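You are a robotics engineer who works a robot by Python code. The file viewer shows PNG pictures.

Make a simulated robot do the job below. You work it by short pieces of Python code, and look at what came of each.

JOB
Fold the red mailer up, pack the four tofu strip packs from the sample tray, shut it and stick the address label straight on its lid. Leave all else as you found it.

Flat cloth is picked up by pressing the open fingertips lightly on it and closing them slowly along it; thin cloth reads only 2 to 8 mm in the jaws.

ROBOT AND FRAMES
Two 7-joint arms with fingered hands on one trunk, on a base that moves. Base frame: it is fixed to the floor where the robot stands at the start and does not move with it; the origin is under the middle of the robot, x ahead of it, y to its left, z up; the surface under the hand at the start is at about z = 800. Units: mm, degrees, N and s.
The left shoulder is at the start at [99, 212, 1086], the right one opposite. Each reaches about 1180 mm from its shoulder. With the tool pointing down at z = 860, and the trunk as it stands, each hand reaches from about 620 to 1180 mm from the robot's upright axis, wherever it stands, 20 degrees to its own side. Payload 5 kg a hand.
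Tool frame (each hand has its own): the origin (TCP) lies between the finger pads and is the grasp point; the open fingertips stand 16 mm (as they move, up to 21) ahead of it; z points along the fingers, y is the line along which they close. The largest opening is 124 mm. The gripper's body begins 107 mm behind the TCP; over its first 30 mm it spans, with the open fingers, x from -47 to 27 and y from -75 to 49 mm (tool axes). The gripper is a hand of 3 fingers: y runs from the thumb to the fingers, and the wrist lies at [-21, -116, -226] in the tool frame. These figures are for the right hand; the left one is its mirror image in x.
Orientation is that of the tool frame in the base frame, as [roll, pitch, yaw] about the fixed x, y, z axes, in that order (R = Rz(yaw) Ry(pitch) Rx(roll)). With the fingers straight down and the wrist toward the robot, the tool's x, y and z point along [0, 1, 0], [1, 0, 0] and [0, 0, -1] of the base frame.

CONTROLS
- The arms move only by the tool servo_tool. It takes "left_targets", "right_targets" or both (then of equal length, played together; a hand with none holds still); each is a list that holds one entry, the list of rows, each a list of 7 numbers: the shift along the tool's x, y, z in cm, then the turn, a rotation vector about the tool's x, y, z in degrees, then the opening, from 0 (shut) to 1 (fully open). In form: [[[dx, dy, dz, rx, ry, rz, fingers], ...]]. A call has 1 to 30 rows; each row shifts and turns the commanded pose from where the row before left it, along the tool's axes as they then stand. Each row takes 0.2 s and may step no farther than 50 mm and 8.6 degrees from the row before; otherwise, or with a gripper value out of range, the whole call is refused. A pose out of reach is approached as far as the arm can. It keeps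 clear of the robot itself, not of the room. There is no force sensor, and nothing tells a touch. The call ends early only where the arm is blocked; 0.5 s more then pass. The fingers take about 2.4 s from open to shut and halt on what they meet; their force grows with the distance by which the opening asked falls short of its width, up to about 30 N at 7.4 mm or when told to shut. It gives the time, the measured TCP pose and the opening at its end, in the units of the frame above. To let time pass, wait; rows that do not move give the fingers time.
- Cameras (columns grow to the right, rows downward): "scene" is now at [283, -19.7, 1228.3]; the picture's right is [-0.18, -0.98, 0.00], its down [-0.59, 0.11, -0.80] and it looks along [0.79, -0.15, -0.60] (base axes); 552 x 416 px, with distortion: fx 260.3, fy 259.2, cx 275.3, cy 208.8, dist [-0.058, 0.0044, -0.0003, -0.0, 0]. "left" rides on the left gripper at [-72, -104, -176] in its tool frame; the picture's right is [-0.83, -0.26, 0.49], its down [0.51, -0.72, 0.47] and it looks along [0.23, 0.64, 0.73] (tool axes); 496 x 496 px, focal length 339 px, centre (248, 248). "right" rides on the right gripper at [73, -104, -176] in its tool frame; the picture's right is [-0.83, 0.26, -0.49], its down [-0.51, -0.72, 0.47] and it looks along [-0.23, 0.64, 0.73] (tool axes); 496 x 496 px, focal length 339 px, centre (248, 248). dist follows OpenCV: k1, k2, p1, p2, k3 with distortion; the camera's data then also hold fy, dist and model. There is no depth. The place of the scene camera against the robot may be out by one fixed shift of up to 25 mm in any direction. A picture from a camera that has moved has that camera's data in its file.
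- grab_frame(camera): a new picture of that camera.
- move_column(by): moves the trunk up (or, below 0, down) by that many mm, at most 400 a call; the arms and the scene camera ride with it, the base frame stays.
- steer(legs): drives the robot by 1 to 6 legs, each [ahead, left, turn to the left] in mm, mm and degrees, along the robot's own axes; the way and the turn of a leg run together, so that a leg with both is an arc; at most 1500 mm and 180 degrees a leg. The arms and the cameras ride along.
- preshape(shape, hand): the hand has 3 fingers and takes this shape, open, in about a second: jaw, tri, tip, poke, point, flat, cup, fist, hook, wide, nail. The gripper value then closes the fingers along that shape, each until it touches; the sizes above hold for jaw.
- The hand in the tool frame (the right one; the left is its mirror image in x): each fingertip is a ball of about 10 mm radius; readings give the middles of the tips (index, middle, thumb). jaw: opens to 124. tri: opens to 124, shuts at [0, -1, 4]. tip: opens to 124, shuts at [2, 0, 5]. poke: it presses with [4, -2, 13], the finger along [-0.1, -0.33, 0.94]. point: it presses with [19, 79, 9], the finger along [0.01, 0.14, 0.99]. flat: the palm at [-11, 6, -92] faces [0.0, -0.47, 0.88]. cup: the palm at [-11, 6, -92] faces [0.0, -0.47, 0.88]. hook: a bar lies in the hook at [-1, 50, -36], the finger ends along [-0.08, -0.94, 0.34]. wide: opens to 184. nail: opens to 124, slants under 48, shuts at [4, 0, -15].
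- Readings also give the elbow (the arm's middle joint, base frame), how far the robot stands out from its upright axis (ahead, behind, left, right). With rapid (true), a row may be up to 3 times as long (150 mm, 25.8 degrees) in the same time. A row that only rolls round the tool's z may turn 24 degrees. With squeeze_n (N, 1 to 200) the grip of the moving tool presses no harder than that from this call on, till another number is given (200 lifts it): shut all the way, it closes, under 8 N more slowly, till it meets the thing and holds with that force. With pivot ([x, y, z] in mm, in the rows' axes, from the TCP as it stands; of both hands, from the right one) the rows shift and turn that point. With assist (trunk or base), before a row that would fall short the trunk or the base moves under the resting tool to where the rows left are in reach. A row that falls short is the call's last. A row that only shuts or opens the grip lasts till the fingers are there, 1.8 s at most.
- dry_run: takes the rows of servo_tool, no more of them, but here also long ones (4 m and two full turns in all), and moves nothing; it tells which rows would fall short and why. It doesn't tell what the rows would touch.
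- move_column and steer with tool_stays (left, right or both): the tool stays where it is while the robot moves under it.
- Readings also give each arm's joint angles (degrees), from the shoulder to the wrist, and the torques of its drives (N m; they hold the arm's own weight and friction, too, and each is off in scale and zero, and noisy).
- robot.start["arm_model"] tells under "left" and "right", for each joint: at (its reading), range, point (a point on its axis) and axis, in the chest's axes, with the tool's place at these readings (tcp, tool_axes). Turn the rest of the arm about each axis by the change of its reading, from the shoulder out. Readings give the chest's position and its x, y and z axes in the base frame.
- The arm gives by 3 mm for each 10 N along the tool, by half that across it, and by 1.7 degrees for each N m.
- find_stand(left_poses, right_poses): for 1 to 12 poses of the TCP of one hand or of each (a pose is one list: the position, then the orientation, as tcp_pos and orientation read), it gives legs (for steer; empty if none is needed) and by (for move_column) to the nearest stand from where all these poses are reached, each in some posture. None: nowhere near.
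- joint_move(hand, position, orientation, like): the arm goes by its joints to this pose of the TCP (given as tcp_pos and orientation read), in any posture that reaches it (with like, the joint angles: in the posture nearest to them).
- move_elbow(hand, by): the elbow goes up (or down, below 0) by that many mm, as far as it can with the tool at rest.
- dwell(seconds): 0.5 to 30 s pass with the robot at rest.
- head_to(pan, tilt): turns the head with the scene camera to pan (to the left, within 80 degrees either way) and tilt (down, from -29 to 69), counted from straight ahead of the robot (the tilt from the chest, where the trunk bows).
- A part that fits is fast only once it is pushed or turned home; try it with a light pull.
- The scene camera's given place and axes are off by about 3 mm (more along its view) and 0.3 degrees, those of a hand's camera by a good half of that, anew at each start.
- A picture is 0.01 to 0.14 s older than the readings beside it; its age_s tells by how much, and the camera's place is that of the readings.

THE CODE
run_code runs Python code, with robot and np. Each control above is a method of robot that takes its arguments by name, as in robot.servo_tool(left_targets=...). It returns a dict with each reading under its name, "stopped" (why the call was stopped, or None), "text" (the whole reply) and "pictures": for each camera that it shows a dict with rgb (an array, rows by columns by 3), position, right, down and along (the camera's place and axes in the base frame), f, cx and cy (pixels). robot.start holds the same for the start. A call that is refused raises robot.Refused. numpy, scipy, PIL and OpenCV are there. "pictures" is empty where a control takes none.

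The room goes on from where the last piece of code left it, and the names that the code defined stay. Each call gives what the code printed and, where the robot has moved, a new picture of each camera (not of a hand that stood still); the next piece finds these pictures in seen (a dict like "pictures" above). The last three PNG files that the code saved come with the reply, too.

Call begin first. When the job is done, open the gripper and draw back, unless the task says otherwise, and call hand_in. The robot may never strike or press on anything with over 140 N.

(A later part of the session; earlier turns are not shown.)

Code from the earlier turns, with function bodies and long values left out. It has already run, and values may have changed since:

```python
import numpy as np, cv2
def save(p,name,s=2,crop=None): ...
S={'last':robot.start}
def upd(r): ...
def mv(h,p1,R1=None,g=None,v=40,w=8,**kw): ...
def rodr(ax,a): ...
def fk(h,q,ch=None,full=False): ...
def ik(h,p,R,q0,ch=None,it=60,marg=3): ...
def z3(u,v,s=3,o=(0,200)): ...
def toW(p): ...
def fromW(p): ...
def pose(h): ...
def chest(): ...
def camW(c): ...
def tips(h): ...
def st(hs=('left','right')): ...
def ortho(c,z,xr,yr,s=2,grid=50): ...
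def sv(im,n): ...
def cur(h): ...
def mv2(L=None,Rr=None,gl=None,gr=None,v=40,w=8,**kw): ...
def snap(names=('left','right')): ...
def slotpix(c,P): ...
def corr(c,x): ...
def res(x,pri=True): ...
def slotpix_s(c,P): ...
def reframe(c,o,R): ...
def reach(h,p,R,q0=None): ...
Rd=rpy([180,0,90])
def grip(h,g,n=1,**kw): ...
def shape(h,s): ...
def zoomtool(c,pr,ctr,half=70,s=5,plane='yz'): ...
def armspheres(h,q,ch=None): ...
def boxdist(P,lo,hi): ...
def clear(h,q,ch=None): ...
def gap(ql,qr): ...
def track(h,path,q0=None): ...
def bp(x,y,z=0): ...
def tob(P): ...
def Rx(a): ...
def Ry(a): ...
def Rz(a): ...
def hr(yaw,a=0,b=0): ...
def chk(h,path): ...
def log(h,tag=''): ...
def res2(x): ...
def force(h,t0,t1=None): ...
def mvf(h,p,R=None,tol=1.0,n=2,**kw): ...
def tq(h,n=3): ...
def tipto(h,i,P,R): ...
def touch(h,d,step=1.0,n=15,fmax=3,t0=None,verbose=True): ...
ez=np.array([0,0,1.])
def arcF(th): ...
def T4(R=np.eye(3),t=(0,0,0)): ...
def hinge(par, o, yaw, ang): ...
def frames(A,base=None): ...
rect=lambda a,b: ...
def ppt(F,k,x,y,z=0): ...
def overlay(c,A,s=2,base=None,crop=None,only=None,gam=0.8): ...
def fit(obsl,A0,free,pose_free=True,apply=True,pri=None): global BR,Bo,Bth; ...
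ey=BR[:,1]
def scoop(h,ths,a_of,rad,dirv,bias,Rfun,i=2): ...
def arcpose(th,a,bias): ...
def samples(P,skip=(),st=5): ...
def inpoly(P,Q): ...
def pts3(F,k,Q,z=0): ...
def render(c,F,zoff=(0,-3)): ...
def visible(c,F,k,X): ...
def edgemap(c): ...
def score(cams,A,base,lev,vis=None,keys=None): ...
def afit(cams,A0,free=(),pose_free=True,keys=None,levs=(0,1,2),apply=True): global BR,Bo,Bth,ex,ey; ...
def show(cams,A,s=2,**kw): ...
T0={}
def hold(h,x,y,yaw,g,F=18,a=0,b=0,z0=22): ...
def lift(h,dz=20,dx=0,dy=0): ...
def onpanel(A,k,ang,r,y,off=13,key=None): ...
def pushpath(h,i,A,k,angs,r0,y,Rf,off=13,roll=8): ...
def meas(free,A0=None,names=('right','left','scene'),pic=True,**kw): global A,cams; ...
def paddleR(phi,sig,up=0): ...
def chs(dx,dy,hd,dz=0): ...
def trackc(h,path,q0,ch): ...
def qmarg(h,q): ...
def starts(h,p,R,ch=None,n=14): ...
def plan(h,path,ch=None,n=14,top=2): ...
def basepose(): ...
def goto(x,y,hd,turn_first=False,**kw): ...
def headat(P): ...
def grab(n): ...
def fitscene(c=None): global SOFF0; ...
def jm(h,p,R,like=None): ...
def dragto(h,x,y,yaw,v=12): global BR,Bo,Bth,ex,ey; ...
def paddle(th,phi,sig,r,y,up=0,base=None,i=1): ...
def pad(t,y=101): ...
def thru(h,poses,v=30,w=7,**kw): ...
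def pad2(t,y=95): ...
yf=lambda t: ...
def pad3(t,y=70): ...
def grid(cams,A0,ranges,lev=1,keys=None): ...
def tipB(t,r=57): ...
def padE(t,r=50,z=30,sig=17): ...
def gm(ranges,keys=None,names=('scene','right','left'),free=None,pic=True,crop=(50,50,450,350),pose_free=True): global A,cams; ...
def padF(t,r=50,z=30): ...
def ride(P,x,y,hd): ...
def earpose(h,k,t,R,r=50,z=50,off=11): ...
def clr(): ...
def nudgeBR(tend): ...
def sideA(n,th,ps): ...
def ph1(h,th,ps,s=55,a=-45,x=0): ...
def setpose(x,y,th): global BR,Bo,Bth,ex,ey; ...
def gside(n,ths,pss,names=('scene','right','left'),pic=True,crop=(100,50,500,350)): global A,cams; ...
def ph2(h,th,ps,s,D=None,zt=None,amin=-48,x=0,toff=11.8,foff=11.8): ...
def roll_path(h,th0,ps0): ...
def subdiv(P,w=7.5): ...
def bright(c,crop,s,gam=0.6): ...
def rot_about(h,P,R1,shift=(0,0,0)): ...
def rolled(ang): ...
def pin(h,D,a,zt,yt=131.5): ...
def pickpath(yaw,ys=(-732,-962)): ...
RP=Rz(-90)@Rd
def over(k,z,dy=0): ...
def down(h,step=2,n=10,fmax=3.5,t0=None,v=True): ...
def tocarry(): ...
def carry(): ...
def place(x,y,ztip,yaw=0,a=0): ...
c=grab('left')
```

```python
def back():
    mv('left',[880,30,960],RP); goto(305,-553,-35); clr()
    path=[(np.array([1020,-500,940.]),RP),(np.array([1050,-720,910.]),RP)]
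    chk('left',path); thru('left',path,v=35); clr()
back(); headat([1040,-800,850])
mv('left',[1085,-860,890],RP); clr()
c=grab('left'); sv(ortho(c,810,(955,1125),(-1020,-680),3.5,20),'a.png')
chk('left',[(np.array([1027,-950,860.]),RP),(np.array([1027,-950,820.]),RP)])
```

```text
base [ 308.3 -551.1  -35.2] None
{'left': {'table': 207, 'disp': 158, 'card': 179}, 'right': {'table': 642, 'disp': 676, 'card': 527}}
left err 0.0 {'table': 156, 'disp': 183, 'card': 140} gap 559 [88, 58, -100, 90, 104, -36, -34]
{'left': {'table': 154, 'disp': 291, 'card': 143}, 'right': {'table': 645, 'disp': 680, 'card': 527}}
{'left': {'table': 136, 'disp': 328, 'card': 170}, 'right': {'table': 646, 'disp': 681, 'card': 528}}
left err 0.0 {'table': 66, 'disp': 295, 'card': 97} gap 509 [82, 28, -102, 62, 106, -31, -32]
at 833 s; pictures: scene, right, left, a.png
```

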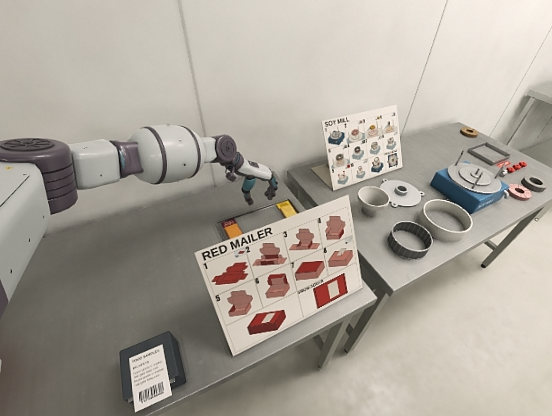

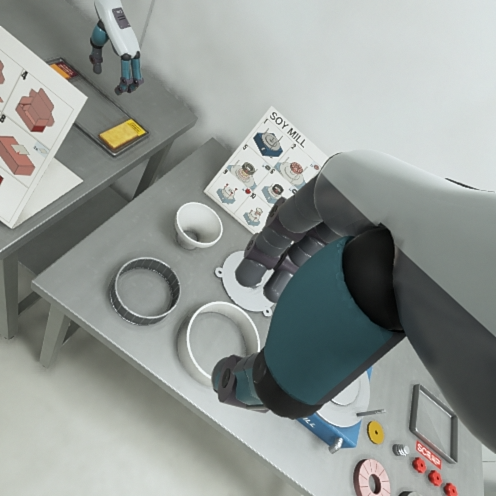

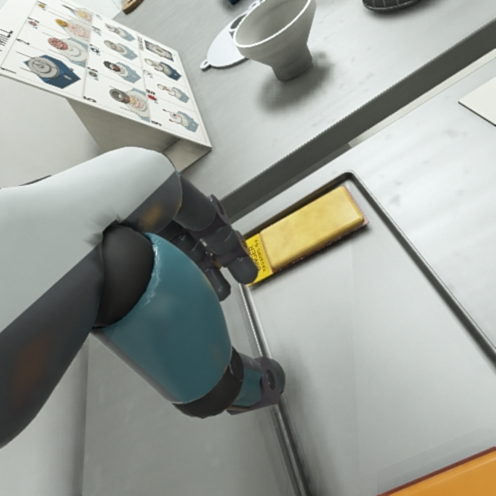

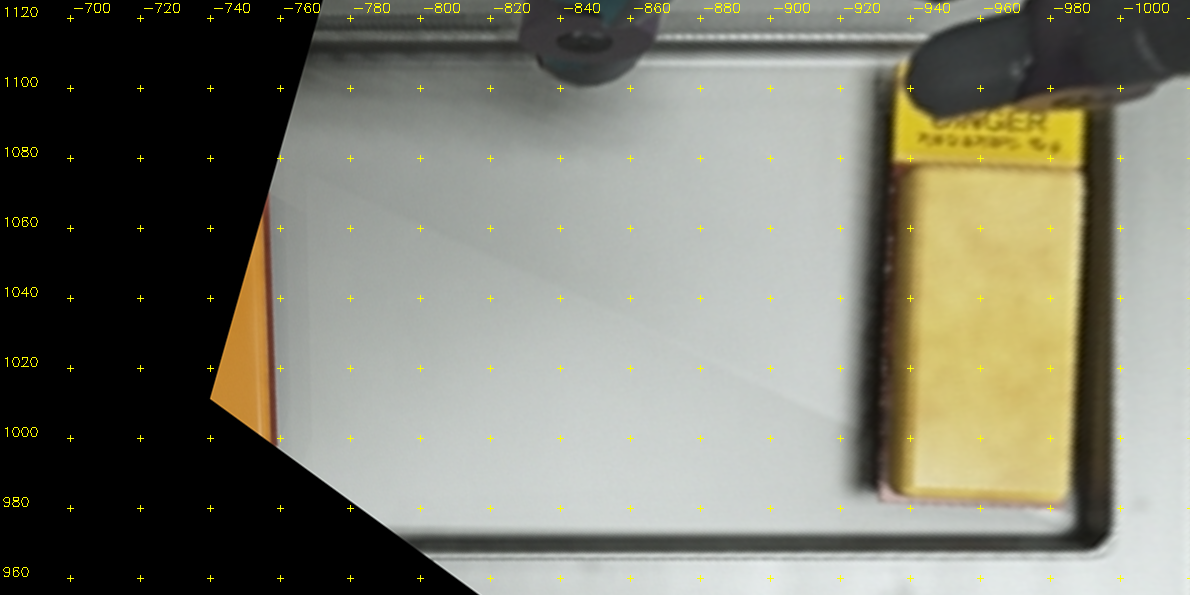

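```python
grip('left',0.5,2); upd(robot.dwell(seconds=0.5))
R4=Rz(-2-90)@Rd; t=np.array(S['last']['left_fingertips']); fm=(t[0]+t[1])/2; print(fm)
FP=lambda y,z: np.array([1031,y,z])-R4@fm
mvf('left',FP(-992,850),R4); mvf('left',FP(-992,828),R4,tol=0.8); clr(); T0['left']=np.array(S['last']['left_joint torques'])
for y,z in ((-991,824.5),(-988,822),(-984,820),(-979,818.5),(-972,818),(-964,818)):
    mv('left',FP(y,z),R4); print(tips('left')[:2].round(1).tolist(),force('left',T0['left']).round(1))
c=grab('left'); sv(ortho(c,810,(955,1125),(-1020,-820),3.5,20),'a.png')
```

```text
[ 3.65 40.2   4.  ]
{'left': {'table': 79, 'disp': 299, 'card': 105}, 'right': {'table': 647, 'disp': 681, 'card': 529}}
[[1017.8, -991.2, 823.5], [1041.6, -990.7, 824.7]] [ 0.8 -0.7 -0.2]
[[1018.8, -987.7, 822.6], [1042.7, -988.7, 822.1]] [ 0.7 -1.4  0.3]
[[1019.1, -983.6, 820.5], [1042.5, -984.4, 820.2]] [ 1.1 -0.7  1.2]
[[1018.7, -977.9, 818.1], [1041.4, -979.7, 819.1]] [ 0.2 -1.6 -1. ]
[[1018.2, -970.8, 816.3], [1040.9, -972.6, 817.4]] [ 0.5 -0.7  0.2]
[[1018.7, -964.5, 816.6], [1041.4, -966.3, 817.7]] [-0.3 -0.7 -0.6]
at 844 s; pictures: scene, left, a.png
```

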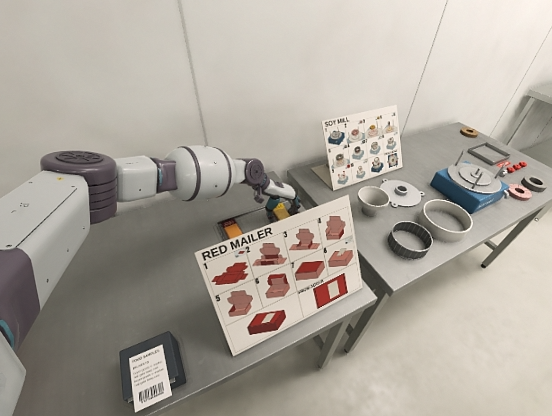

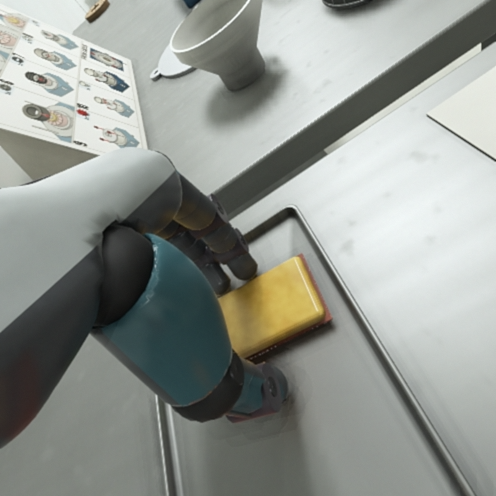

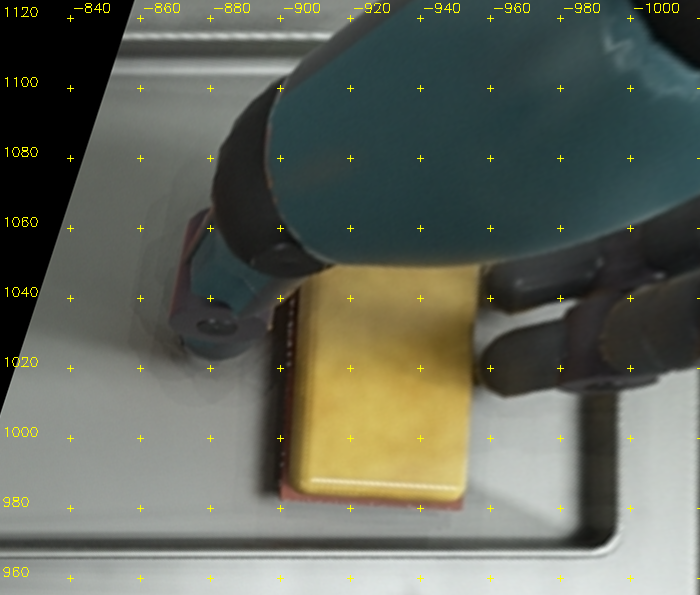

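```python
def shallow():
    T0['left']=np.array(S['last']['left_joint torques']); down('left',2,7,5,T0['left'],v=False)
    grip('left',0.0,1,squeeze_n=6); grip('left',0.0,3); print('grip',S['last']['left_gripper_width'],tips('left').round(1).tolist())
    p,R=pose('left'); mv('left',np.array([cur('left')[0][0],cur('left')[0][1],p[2]+20]),v=4); print('w',S['last']['left_gripper_width'])
mvf('left',np.array([1033,-931,824.]),Rz(-2.5-90)@Rd,tol=1.2,n=1); shallow()
t=tips('left'); mid=(t[2]+(t[0]+t[1])/2)/2
p1,R1=rot_about('left',mid,Rz(2.0-90)@Rd,(-2,-733.5-mid[1],0))
mv('left',p1,R1,v=12); print(tips('left').round(1),S['last']['left_gripper_width']); clr()
T0['left']=np.array(S['last']['left_joint torques'])
for i in range(10):
    if tips('left')[:,2].mean()<829.3: break
    if down('left',1.5,1,4,T0['left']): break
c=grab('left'); save(c,'a.png',3,(120,130,450,480))
```

```text
grip 45.0 [[1025.4, -962.2, 816.0], [1050.3, -963.9, 816.6], [1037.1, -896.5, 816.7]]
w 43.1
[[1025.1 -766.   834.5]
 [1049.4 -766.7  834.8]
 [1032.7 -700.6  835.8]] 43.1
{'left': {'table': 86, 'disp': 252, 'card': 107}, 'right': {'table': 644, 'disp': 679, 'card': 526}}
0 cmd [1031.3 -736.9  839.1] tips [[1025.8, -766.2, 835.1], [1033.4, -700.9, 836.4]] F [0.2 0.5 0.1]
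0 cmd [1031.3 -736.9  837.6] tips [[1024.9, -766.8, 831.6], [1032.5, -701.4, 832.9]] F [ 0.3 -0.2  1. ]
0 cmd [1031.3 -736.9  836.1] tips [[1024.8, -766.6, 830.5], [1030.7, -700.9, 831.6]] F [-0.1  0.1  0.5]
0 cmd [1031.3 -736.9  834.6] tips [[1024.2, -765.8, 830.2], [1030.1, -700.1, 831.3]] F [0.3 1.5 1.4]
0 cmd [1031.3 -736.9  833.1] tips [[1025.9, -765.8, 829.1], [1031.9, -700.1, 830.2]] F [1.  0.4 0.6]
0 cmd [1031.3 -736.9  831.6] tips [[1026.0, -766.0, 828.8], [1031.9, -700.3, 829.9]] F [0.5 0.6 3.5]
0 cmd [1031.3 -736.9  830.1] tips [[1025.3, -766.6, 826.8], [1031.2, -701.1, 828.4]] F [-0.   2.7  7.5]
at 859 s; pictures: scene, left, a.png
```

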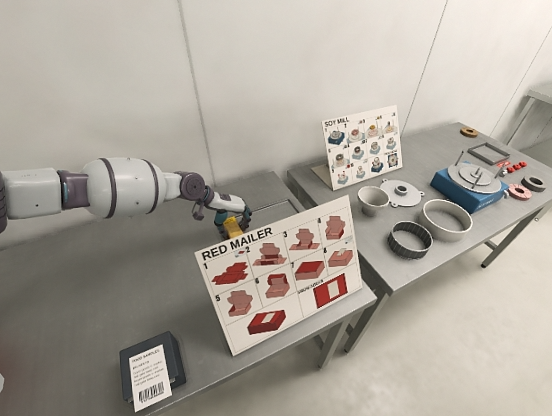

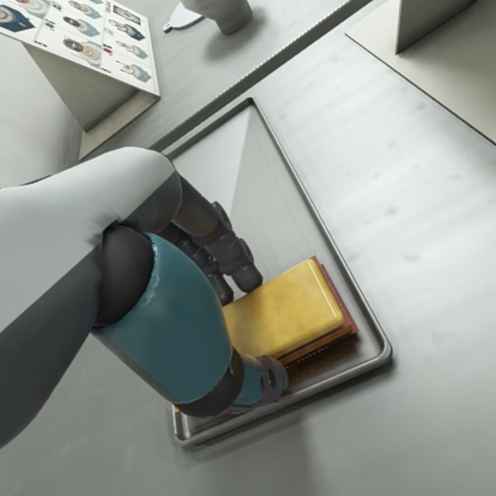

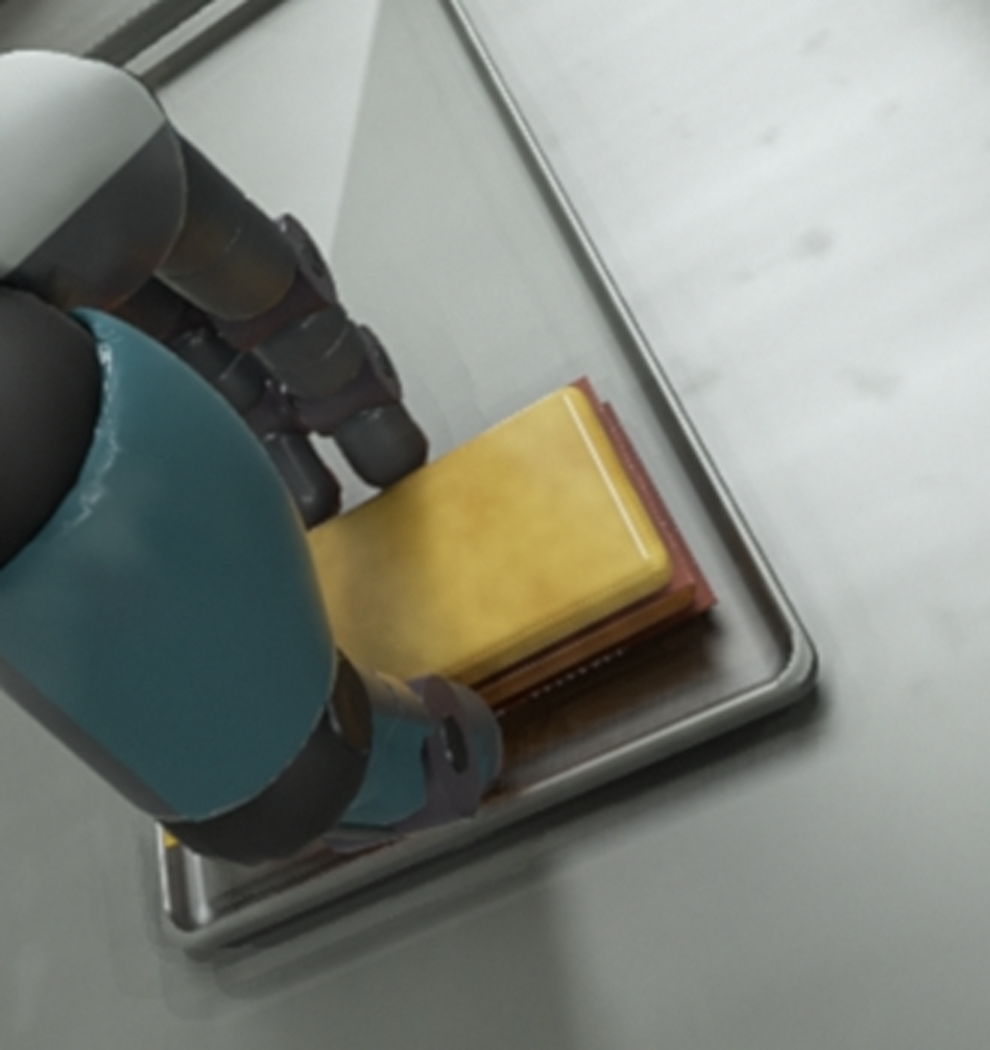

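```python
def deepen(z=823.2):
    grip('left',0.42,3); upd(robot.dwell(seconds=0.5)); print(tips('left').round(1).tolist())
    T0['left']=np.array(S['last']['left_joint torques'])
    for i in range(5):
        if tips('left')[:,2].mean()<z: break
        if down('left',1.5,1,4,T0['left']): break
    grip('left',0.0,1,squeeze_n=10); grip('left',0.0,3); print(S['last']['left_gripper_width'],tips('left').round(1).tolist(),pose('left')[0].round(1))
    mv('left',cur('left')[0]+ez*30,v=6); print(S['last']['left_gripper_width'],np.round(S['last']['left_fingertips'],1).tolist())
mv('left',cur('left')[0]+ez*2); deepen()
c=grab('left'); save(c,'a.png',3,(120,130,450,480))
```

```text
[[1025.9, -774.4, 825.2], [1050.2, -773.1, 826.2], [1033.5, -700.8, 827.9]]
0 cmd [1031.3 -736.9  830.6] tips [[1026.6, -773.6, 823.4], [1034.3, -700.0, 826.1]] F [-1.8  0.6  1.9]
0 cmd [1031.3 -736.9  829.1] tips [[1025.6, -773.7, 822.7], [1033.3, -700.1, 825.4]] F [-2.  -0.6 -0.2]
0 cmd [1031.3 -736.9  827.6] tips [[1026.4, -773.0, 820.7], [1034.0, -699.3, 823.4]] F [-1.2 -0.   0.8]
47.1 [[1026.8, -768.6, 822.0], [1050.3, -768.8, 822.5], [1033.0, -702.4, 824.6]] [1034.5 -736.2  827.2]
39.9 [[-8.9, 23.8, 3.9], [14.9, 30.5, 3.5], [-0.5, -23.2, 1.2]]
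at 867 s; pictures: scene, left, a.png
```

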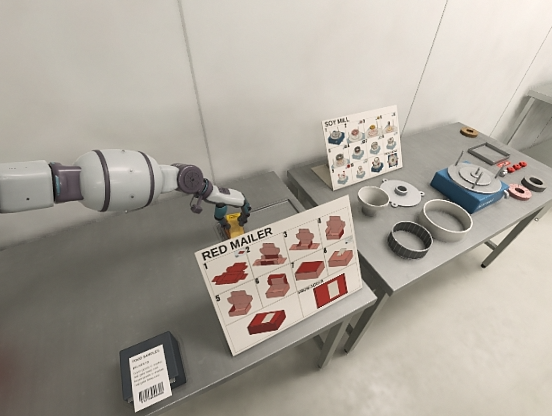

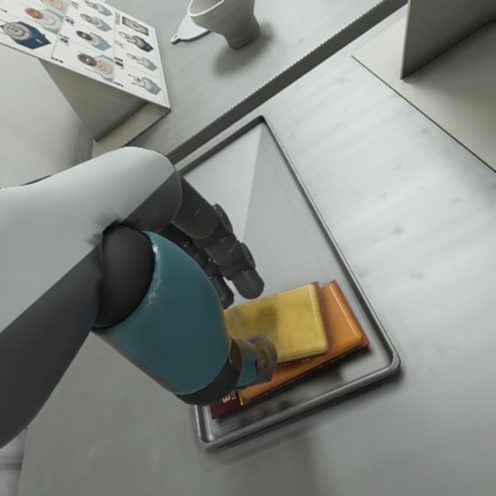

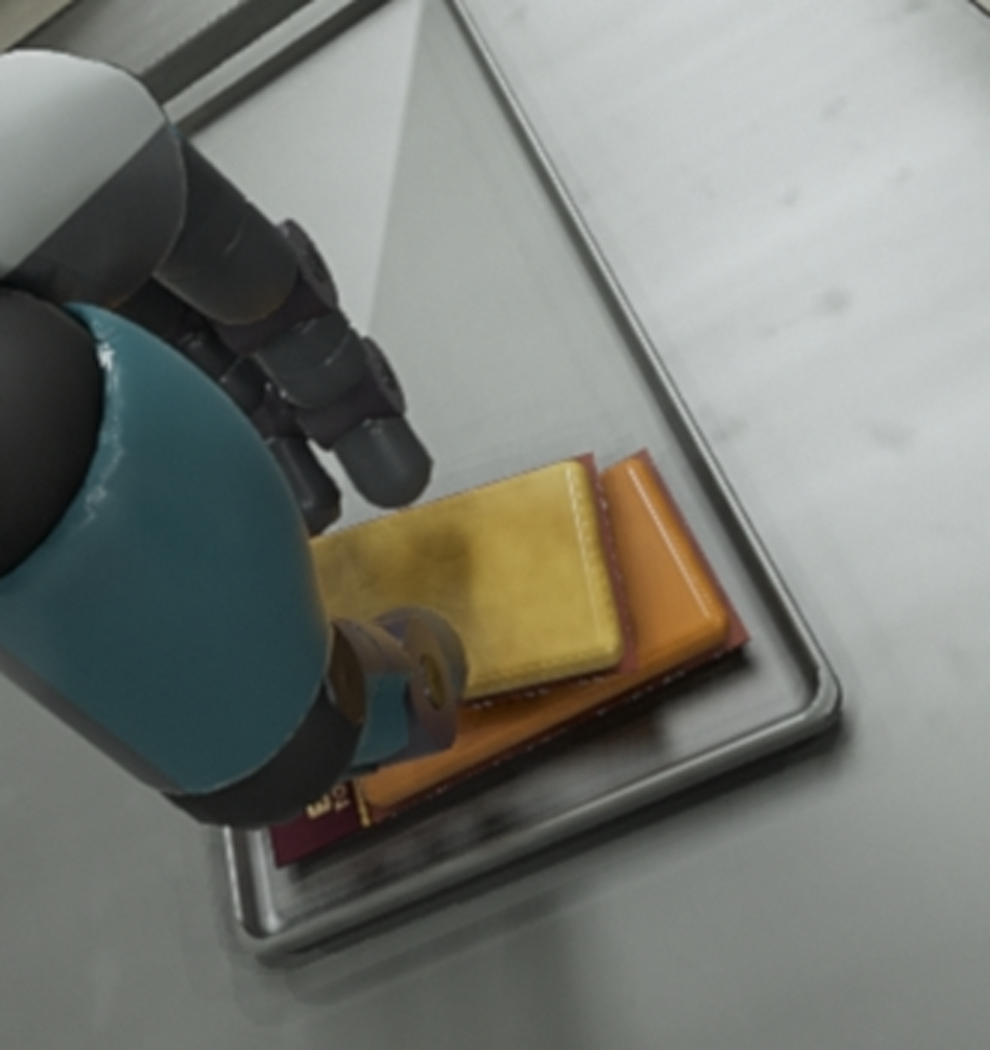

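```python
grip('left',0.5,2,squeeze_n=200)
mv('left',[1085,-690,900],RP); w1=grab('left')
mv('left',[1095,-830,900],RP); w2=grab('left')
sv(np.hstack([ortho(c,818,(955,1125),(-840,-680),3.5,20) for c in (w1,w2)]),'a.png')
save(w1,'b.png',4,(220,160,470,440)); 
```

```text
at 872 s; pictures: scene, left, a.png, b.png
```

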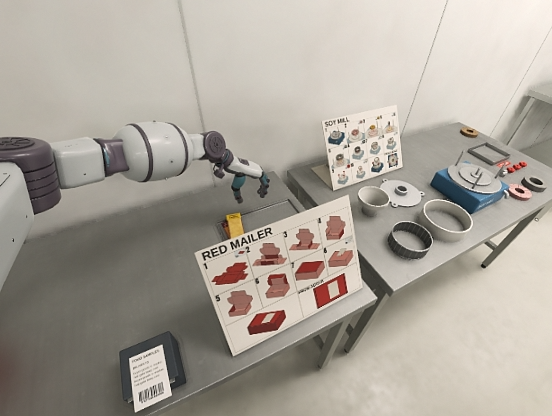

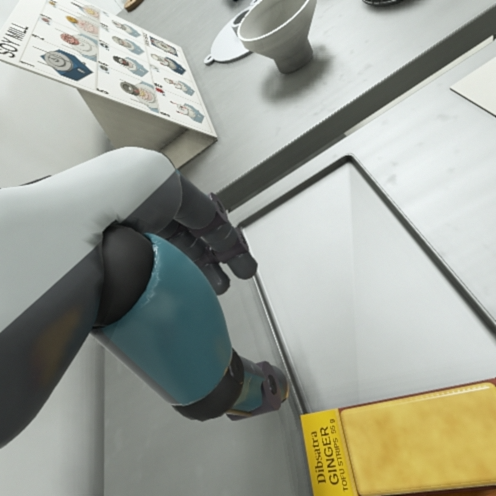

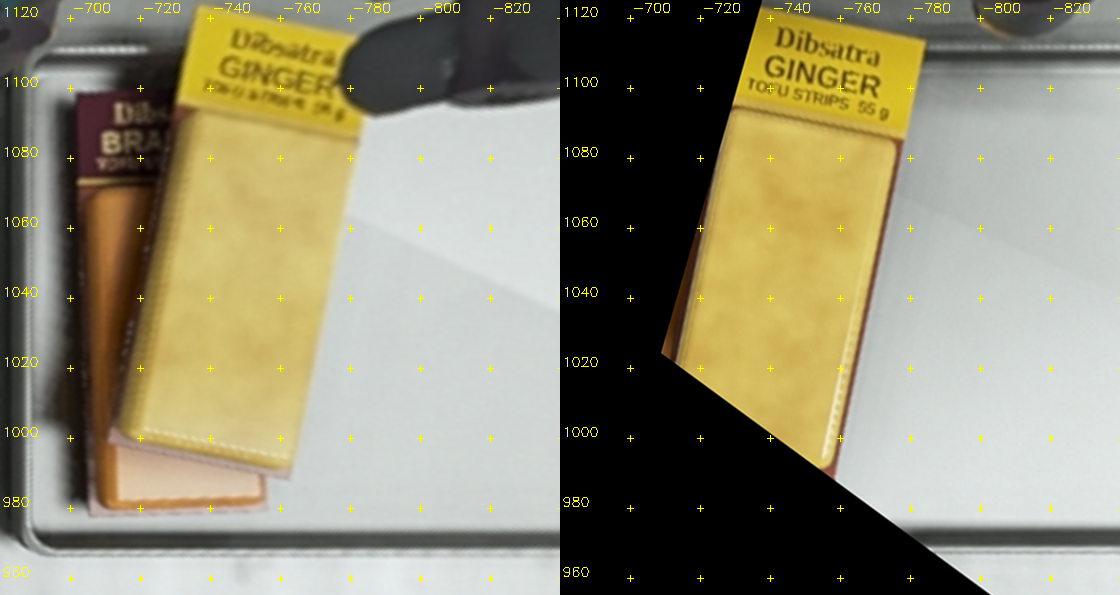

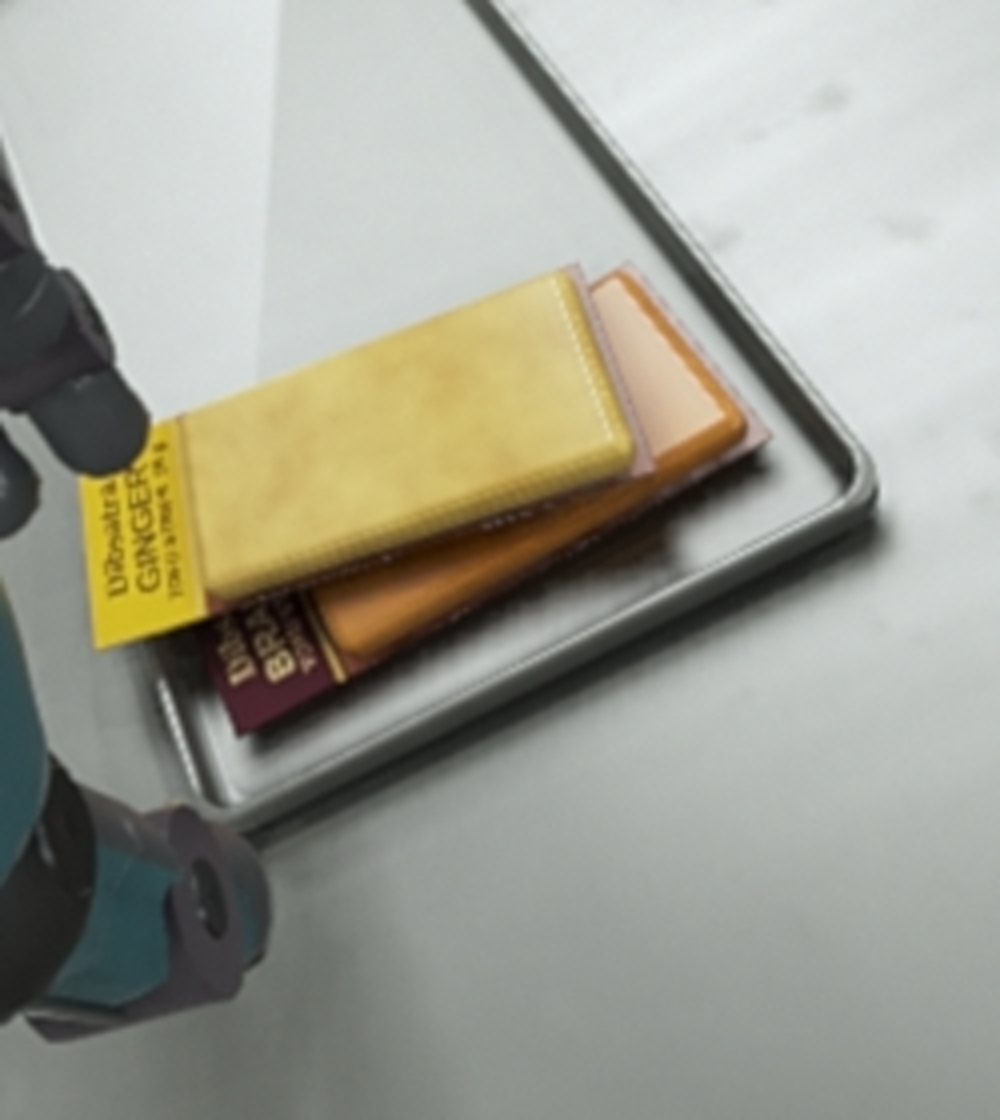

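```python
grip('left',0.72,2); upd(robot.dwell(seconds=0.5))
R1_=Rz(2-90)@Rd; th=np.array(S['last']['left_fingertips'][2]); print(th)
TP=lambda y,z: np.array([1035,y,z])-R1_@th
mvf('left',TP(-699,860),R1_); mvf('left',TP(-699,829),R1_,tol=0.8); clr(); T0['left']=np.array(S['last']['left_joint torques'])
for y,z in ((-699.5,825.5),(-702,823),(-706,821),(-711,819.5),(-718,819),(-727,819)):
    mv('left',TP(y,z),R1_); print(tips('left')[2].round(1).tolist(),force('left',T0['left']).round(1))
mv('left',TP(-722,850),R1_)
mv('left',[1085,-740,900],RP); w1=grab('left')
mv('left',[1095,-830,900],RP); w2=grab('left')
sv(np.hstack([ortho(c,823,(955,1125),(-840,-680),3.5,20) for c in (w1,w2)]),'a.png')
```

```text
[ -0.2 -56.1   4.3]
{'left': {'table': 80, 'disp': 263, 'card': 107}, 'right': {'table': 645, 'disp': 680, 'card': 527}}
[1035.1, -701.1, 827.0] [1.  2.  2.5]
[1034.5, -702.5, 825.3] [0.8 2.6 4.2]
[1033.6, -705.0, 823.3] [1.4 3.1 3.5]
[1034.6, -709.1, 823.3] [-0.3  5.2  6.1]
[1033.3, -716.3, 822.2] [0.5 4.1 3.6]
[1034.0, -727.5, 821.6] [1.  3.  1.8]
at 885 s; pictures: scene, left, a.png
```

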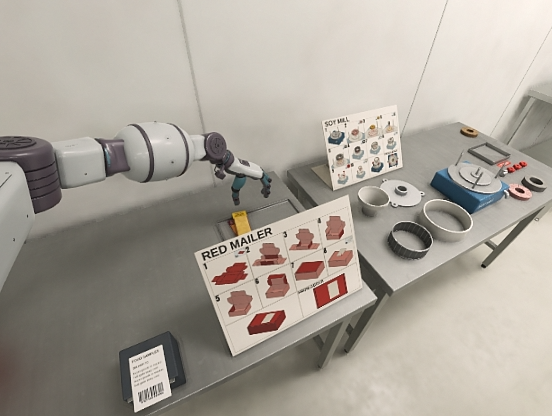

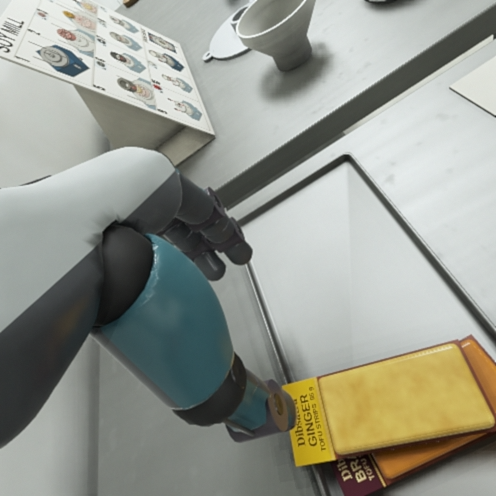

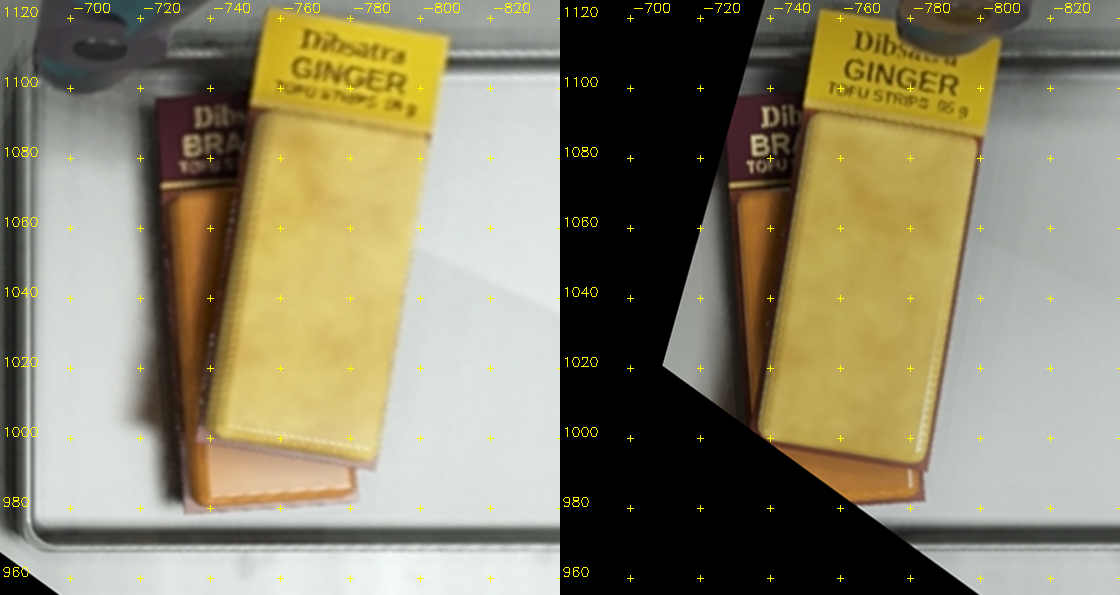

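```python
grip('left',0.55,2); upd(robot.dwell(seconds=0.5))
R4=Rz(3-90)@Rd; t=np.array(S['last']['left_fingertips']); fm=(t[0]+t[1])/2; print(t.round(1))
FP=lambda y,z: np.array([1044,y,z])-R4@fm
mvf('left',FP(-814,860),R4); mvf('left',FP(-814,827.5),R4,tol=0.8); clr(); T0['left']=np.array(S['last']['left_joint torques'])
for y in (-806,-800,-795,-791):
    mv('left',FP(y,827.5),R4); print(tips('left').round(1).tolist(),force('left',T0['left']).round(1))
c=grab('left'); save(c,'a.png',3,(120,130,450,480)); sv(ortho(c,824,(955,1125),(-840,-680),3.5,20),'b.png')
```

```text
[[ -8.9  42.6   5.1]
 [ 15.1  44.1   5.4]
 [ -0.2 -44.5   4.8]]
{'left': {'table': 77, 'disp': 267, 'card': 106}, 'right': {'table': 644, 'disp': 679, 'card': 526}}
[[1031.0, -806.4, 828.3], [1055.1, -806.7, 828.1], [1035.3, -718.9, 829.0]] [ 1.8 -1.9 -5.6]
[[1030.4, -798.4, 828.2], [1054.4, -798.7, 828.0], [1034.7, -711.0, 828.9]] [ 0.5 -0.8 -1. ]
[[1031.0, -795.0, 828.0], [1055.1, -795.3, 827.8], [1035.3, -707.6, 828.7]] [ 2.3 -0.4 -2.6]
[[1031.5, -792.9, 827.8], [1055.6, -793.2, 827.6], [1035.8, -705.4, 828.5]] [ 0.8  0.  -0.6]
at 893 s; pictures: scene, left, a.png, b.png
```

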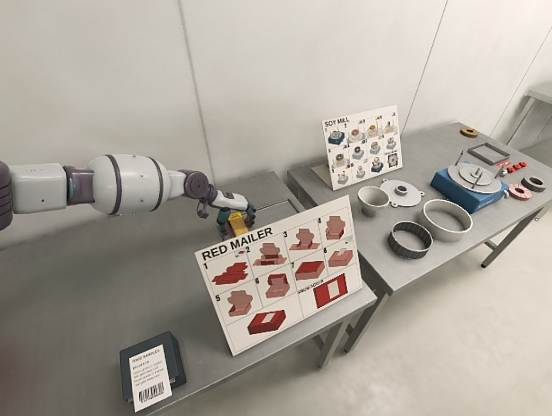

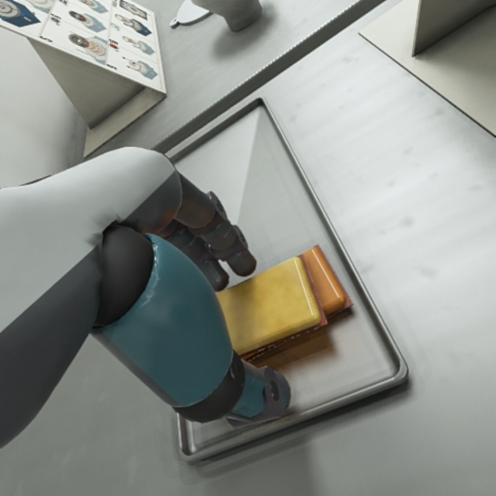

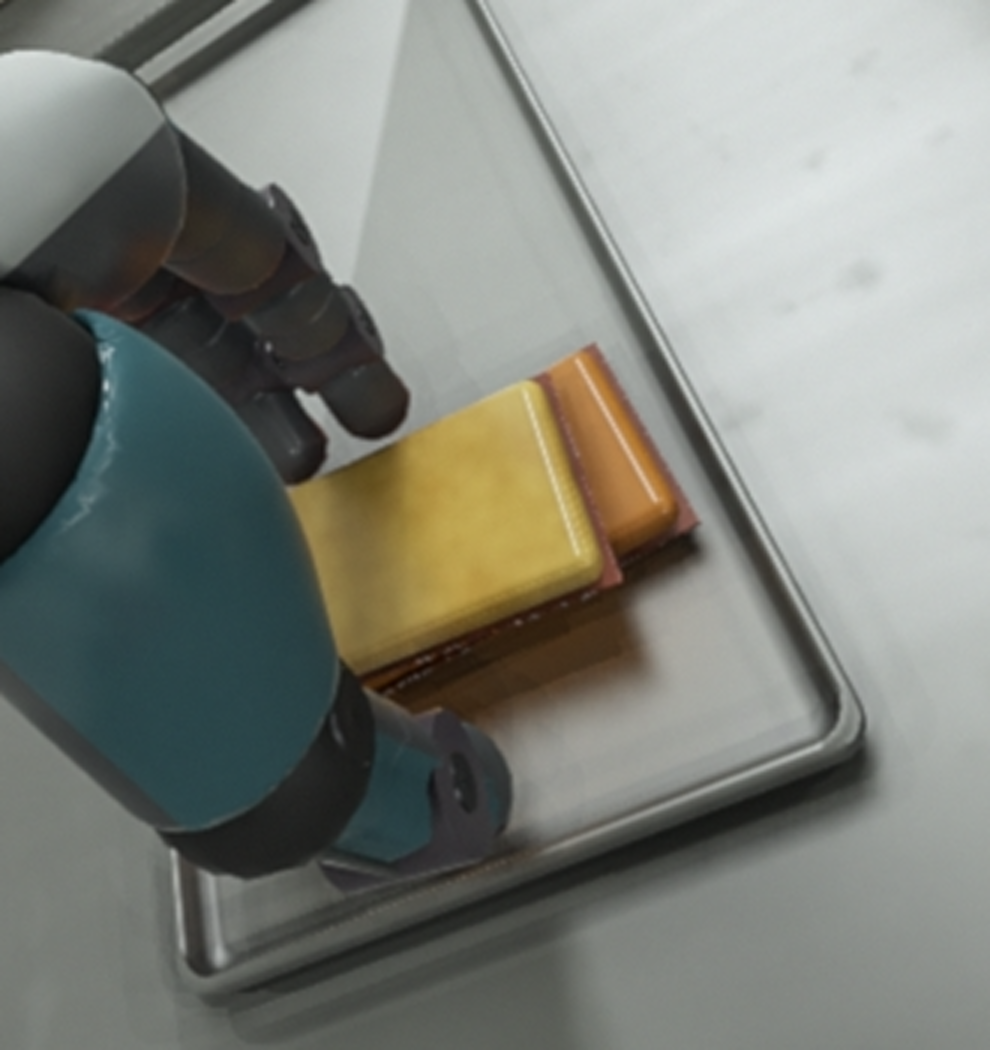

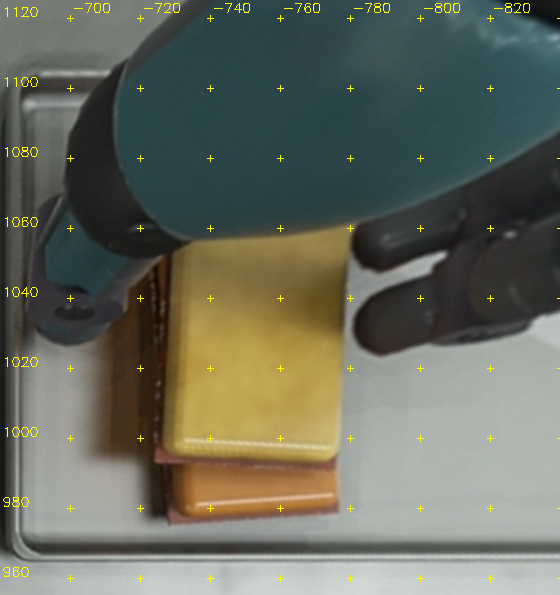

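```python
mv('left',cur('left')[0]-ey*5)
mvf('left',np.array([1041,-755.5,830.3]),Rz(-1.5-90)@Rd,tol=0.8); print(tips('left').round(1).tolist())
grip('left',0.0,1,squeeze_n=9); grip('left',0.0,3); w=S['last']['left_gripper_width']; print(w,tips('left').round(1).tolist(),np.round(S['last']['left_fingertips'],1).tolist())
if w<45.6:
    mv('left',cur('left')[0]+ez*6,v=3); print(S['last']['left_gripper_width'])
    mv('left',cur('left')[0]+ez*20,v=6); print(S['last']['left_gripper_width'],np.round(S['last']['left_fingertips'],1).tolist())
c=grab('left'); save(c,'a.png',3,(120,130,450,480))
```

```text
[[1031.3, -797.7, 825.5], [1055.2, -799.9, 825.3], [1042.4, -710.9, 826.0]]
44.1 [[1032.3, -785.4, 825.3], [1055.8, -786.2, 825.1], [1042.2, -720.0, 826.4]] [[-8.3, 30.1, 5.0], [15.2, 30.3, 5.4], [0.0, -35.5, 4.4]]
44.1
43.9 [[-8.3, 30.1, 5.0], [15.2, 30.3, 5.4], [0.0, -35.5, 4.4]]
at 900 s; pictures: scene, left, a.png
```

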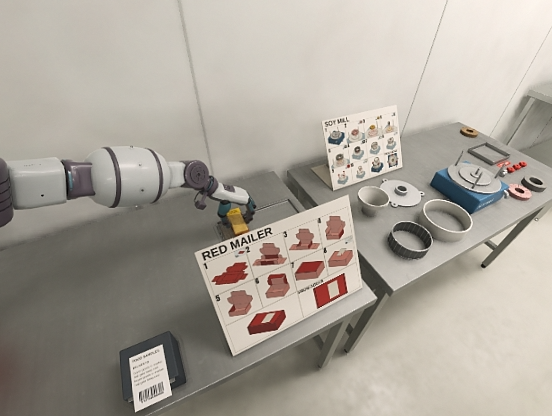

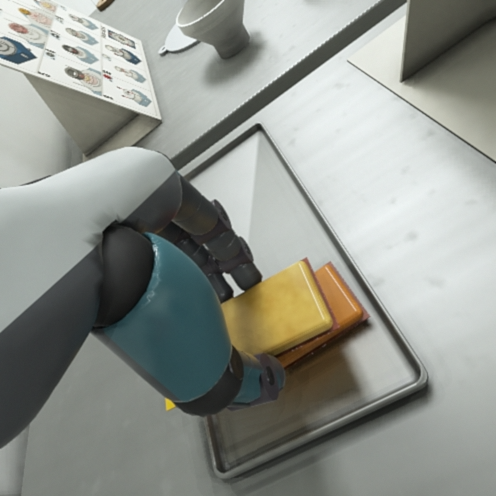

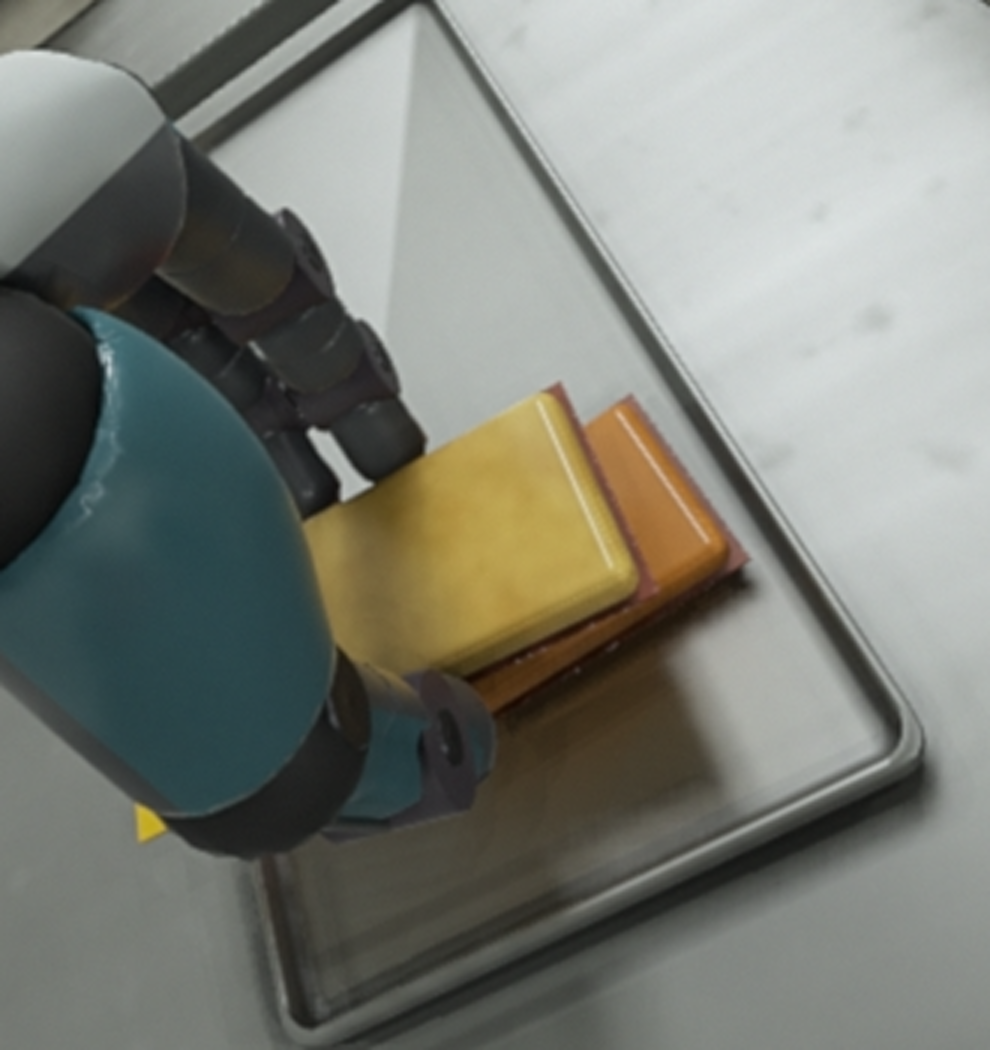

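```python
carry()
t=np.array(S['last']['left_fingertips']); m=(t[2]+(t[0]+t[1])/2)/2; m[0]=0
P=lambda z,y=86: np.array([874,y,z])-RP@m
mv('left',P(912),RP,v=18); mvf('left',P(860),RP,v=15,tol=1.5,n=1); T0['left']=np.array(S['last']['left_joint torques'])
for z in (850,842,835):
    mv('left',P(z),RP); print(tips('left').round(1).tolist(),force('left',T0['left']).round(1))
upd(robot.head_to(pan=20,tilt=50))
cr=grab('right'); c=grab('left'); save(c,'a.png',3,(120,100,450,450))
```

```text
left err 0.0 {'table': 106, 'disp': 114, 'card': 110} gap 553 [78, 101, -104, 119, 114, -32, -62]
{'left': {'table': 162, 'disp': 116, 'card': 172}, 'right': {'table': 645, 'disp': 678, 'card': 527}}
w 44.1
base [ 310.4 -154.8  -35.3] None
left [879.9  21.5 917.3] [-1.797e+02  2.000e-01  1.000e-01] w 41.7 jaw q [78, 101, -103, 119, 113, -32, -60] el [ 672.  432. 1380.] tips [[871.6, -8.0, 912.7], [895.0, -8.6, 911.6], [878.9, 57.9, 913.5]]
t 909.9 stopped None
{'left': {'table': 163, 'disp': 337, 'card': 559}, 'right': {'table': 587, 'disp': 562, 'card': 419}}
[[864.8, 55.1, 850.5], [888.2, 54.5, 849.6], [873.9, 121.0, 850.3]] [-0.3 -4.  -2.5]
[[864.8, 55.2, 842.9], [888.2, 54.6, 842.0], [873.9, 121.1, 842.4]] [ 0.2 -0.5  1.7]
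[[865.5, 53.6, 837.1], [888.9, 52.9, 836.2], [874.7, 119.4, 836.6]] [ 0.  -1.4 -0.9]
at 916 s; pictures: scene, right, left, a.png
```

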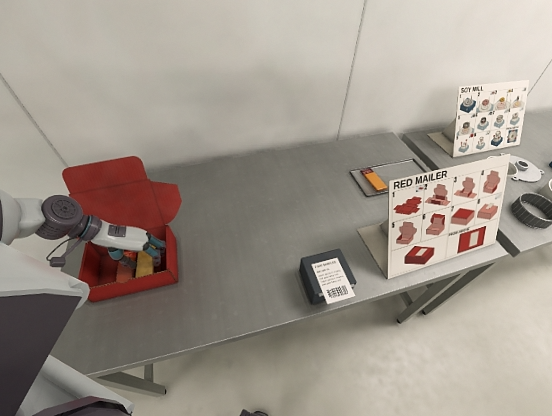

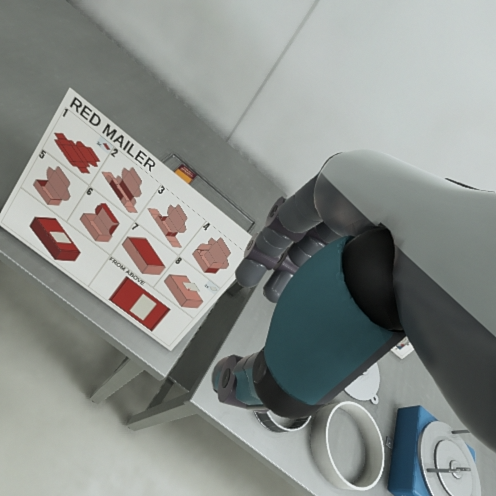

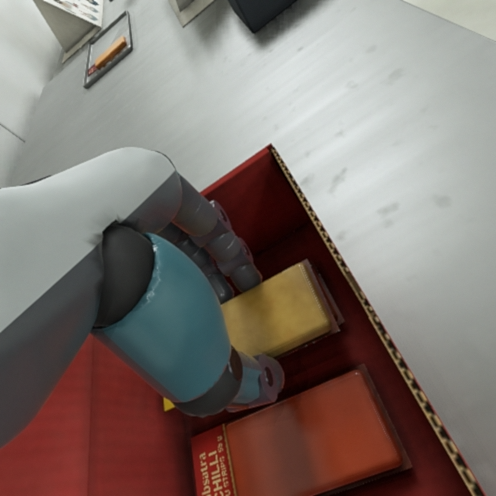

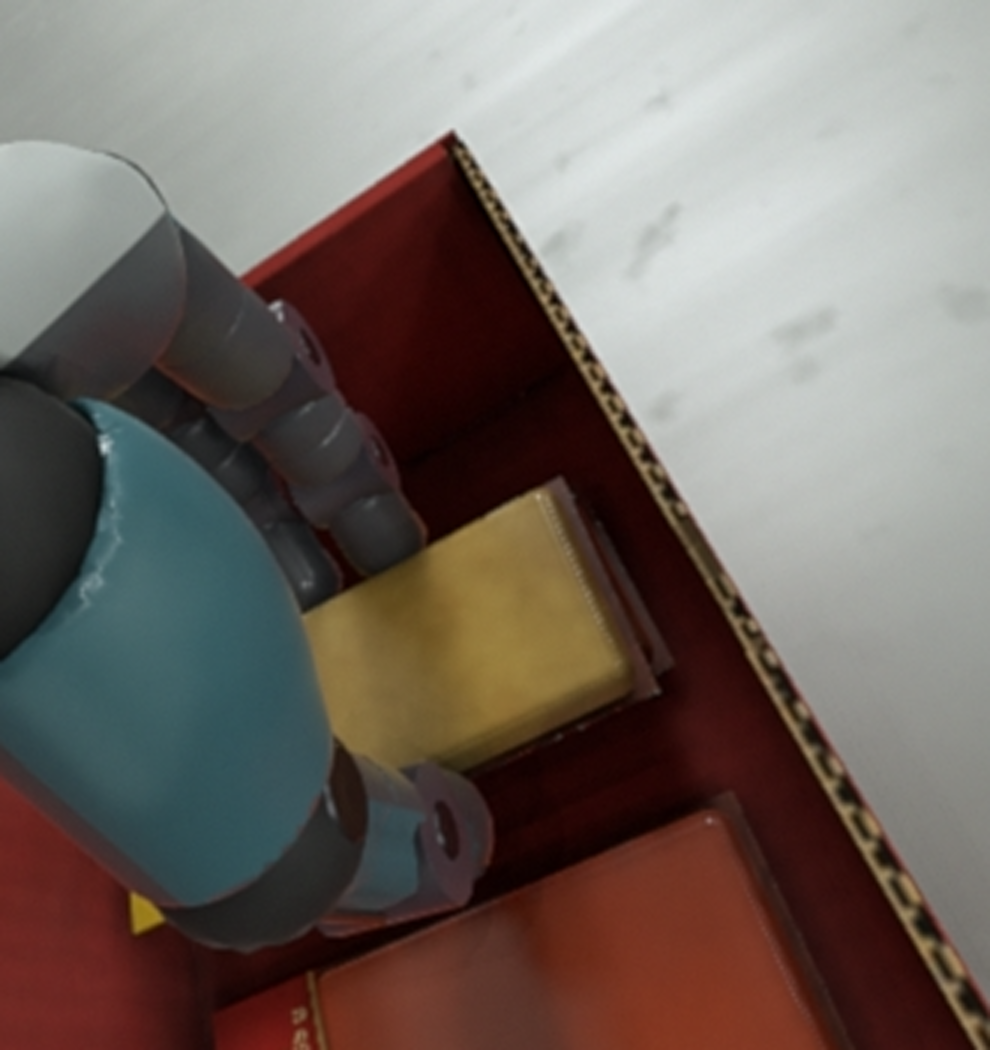

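```python
mv('left',P(831,84.5),RP); down('left',1.5,7,3,T0['left'])
grip('left',0.41,3); upd(robot.dwell(seconds=0.5)); print(tips('left').round(1))
mv('left',cur('left')[0]+ez*100,v=12)
mv('left',[900,120,960],RP)
c=grab('left'); sv((np.clip(ortho(c,818,(790,980),(0,260),3.5,20)/255.,0,1)**0.6*255).astype(np.uint8),'b.png')
```

```text
0 cmd [874.   81.2 834. ] tips [[864.0, 52.8, 831.7], [872.1, 118.2, 831.3]] F [-0.8 -1.8 -0.3]
1 cmd [874.   81.2 832.5] tips [[864.9, 52.6, 829.4], [874.9, 117.5, 829.5]] F [-0.3  1.2  0.5]
2 cmd [874.   81.2 831. ] tips [[865.2, 51.3, 828.6], [875.2, 116.2, 828.7]] F [0.3 0.3 2.7]
3 cmd [874.   81.2 829.5] tips [[863.9, 52.3, 827.4], [873.9, 117.3, 827.3]] F [-0.2 -0.6  6.1]
[[864.2  51.1 825.5]
 [888.7  50.1 826.4]
 [874.1 123.8 826.3]]
at 924 s; pictures: scene, left, b.png
```

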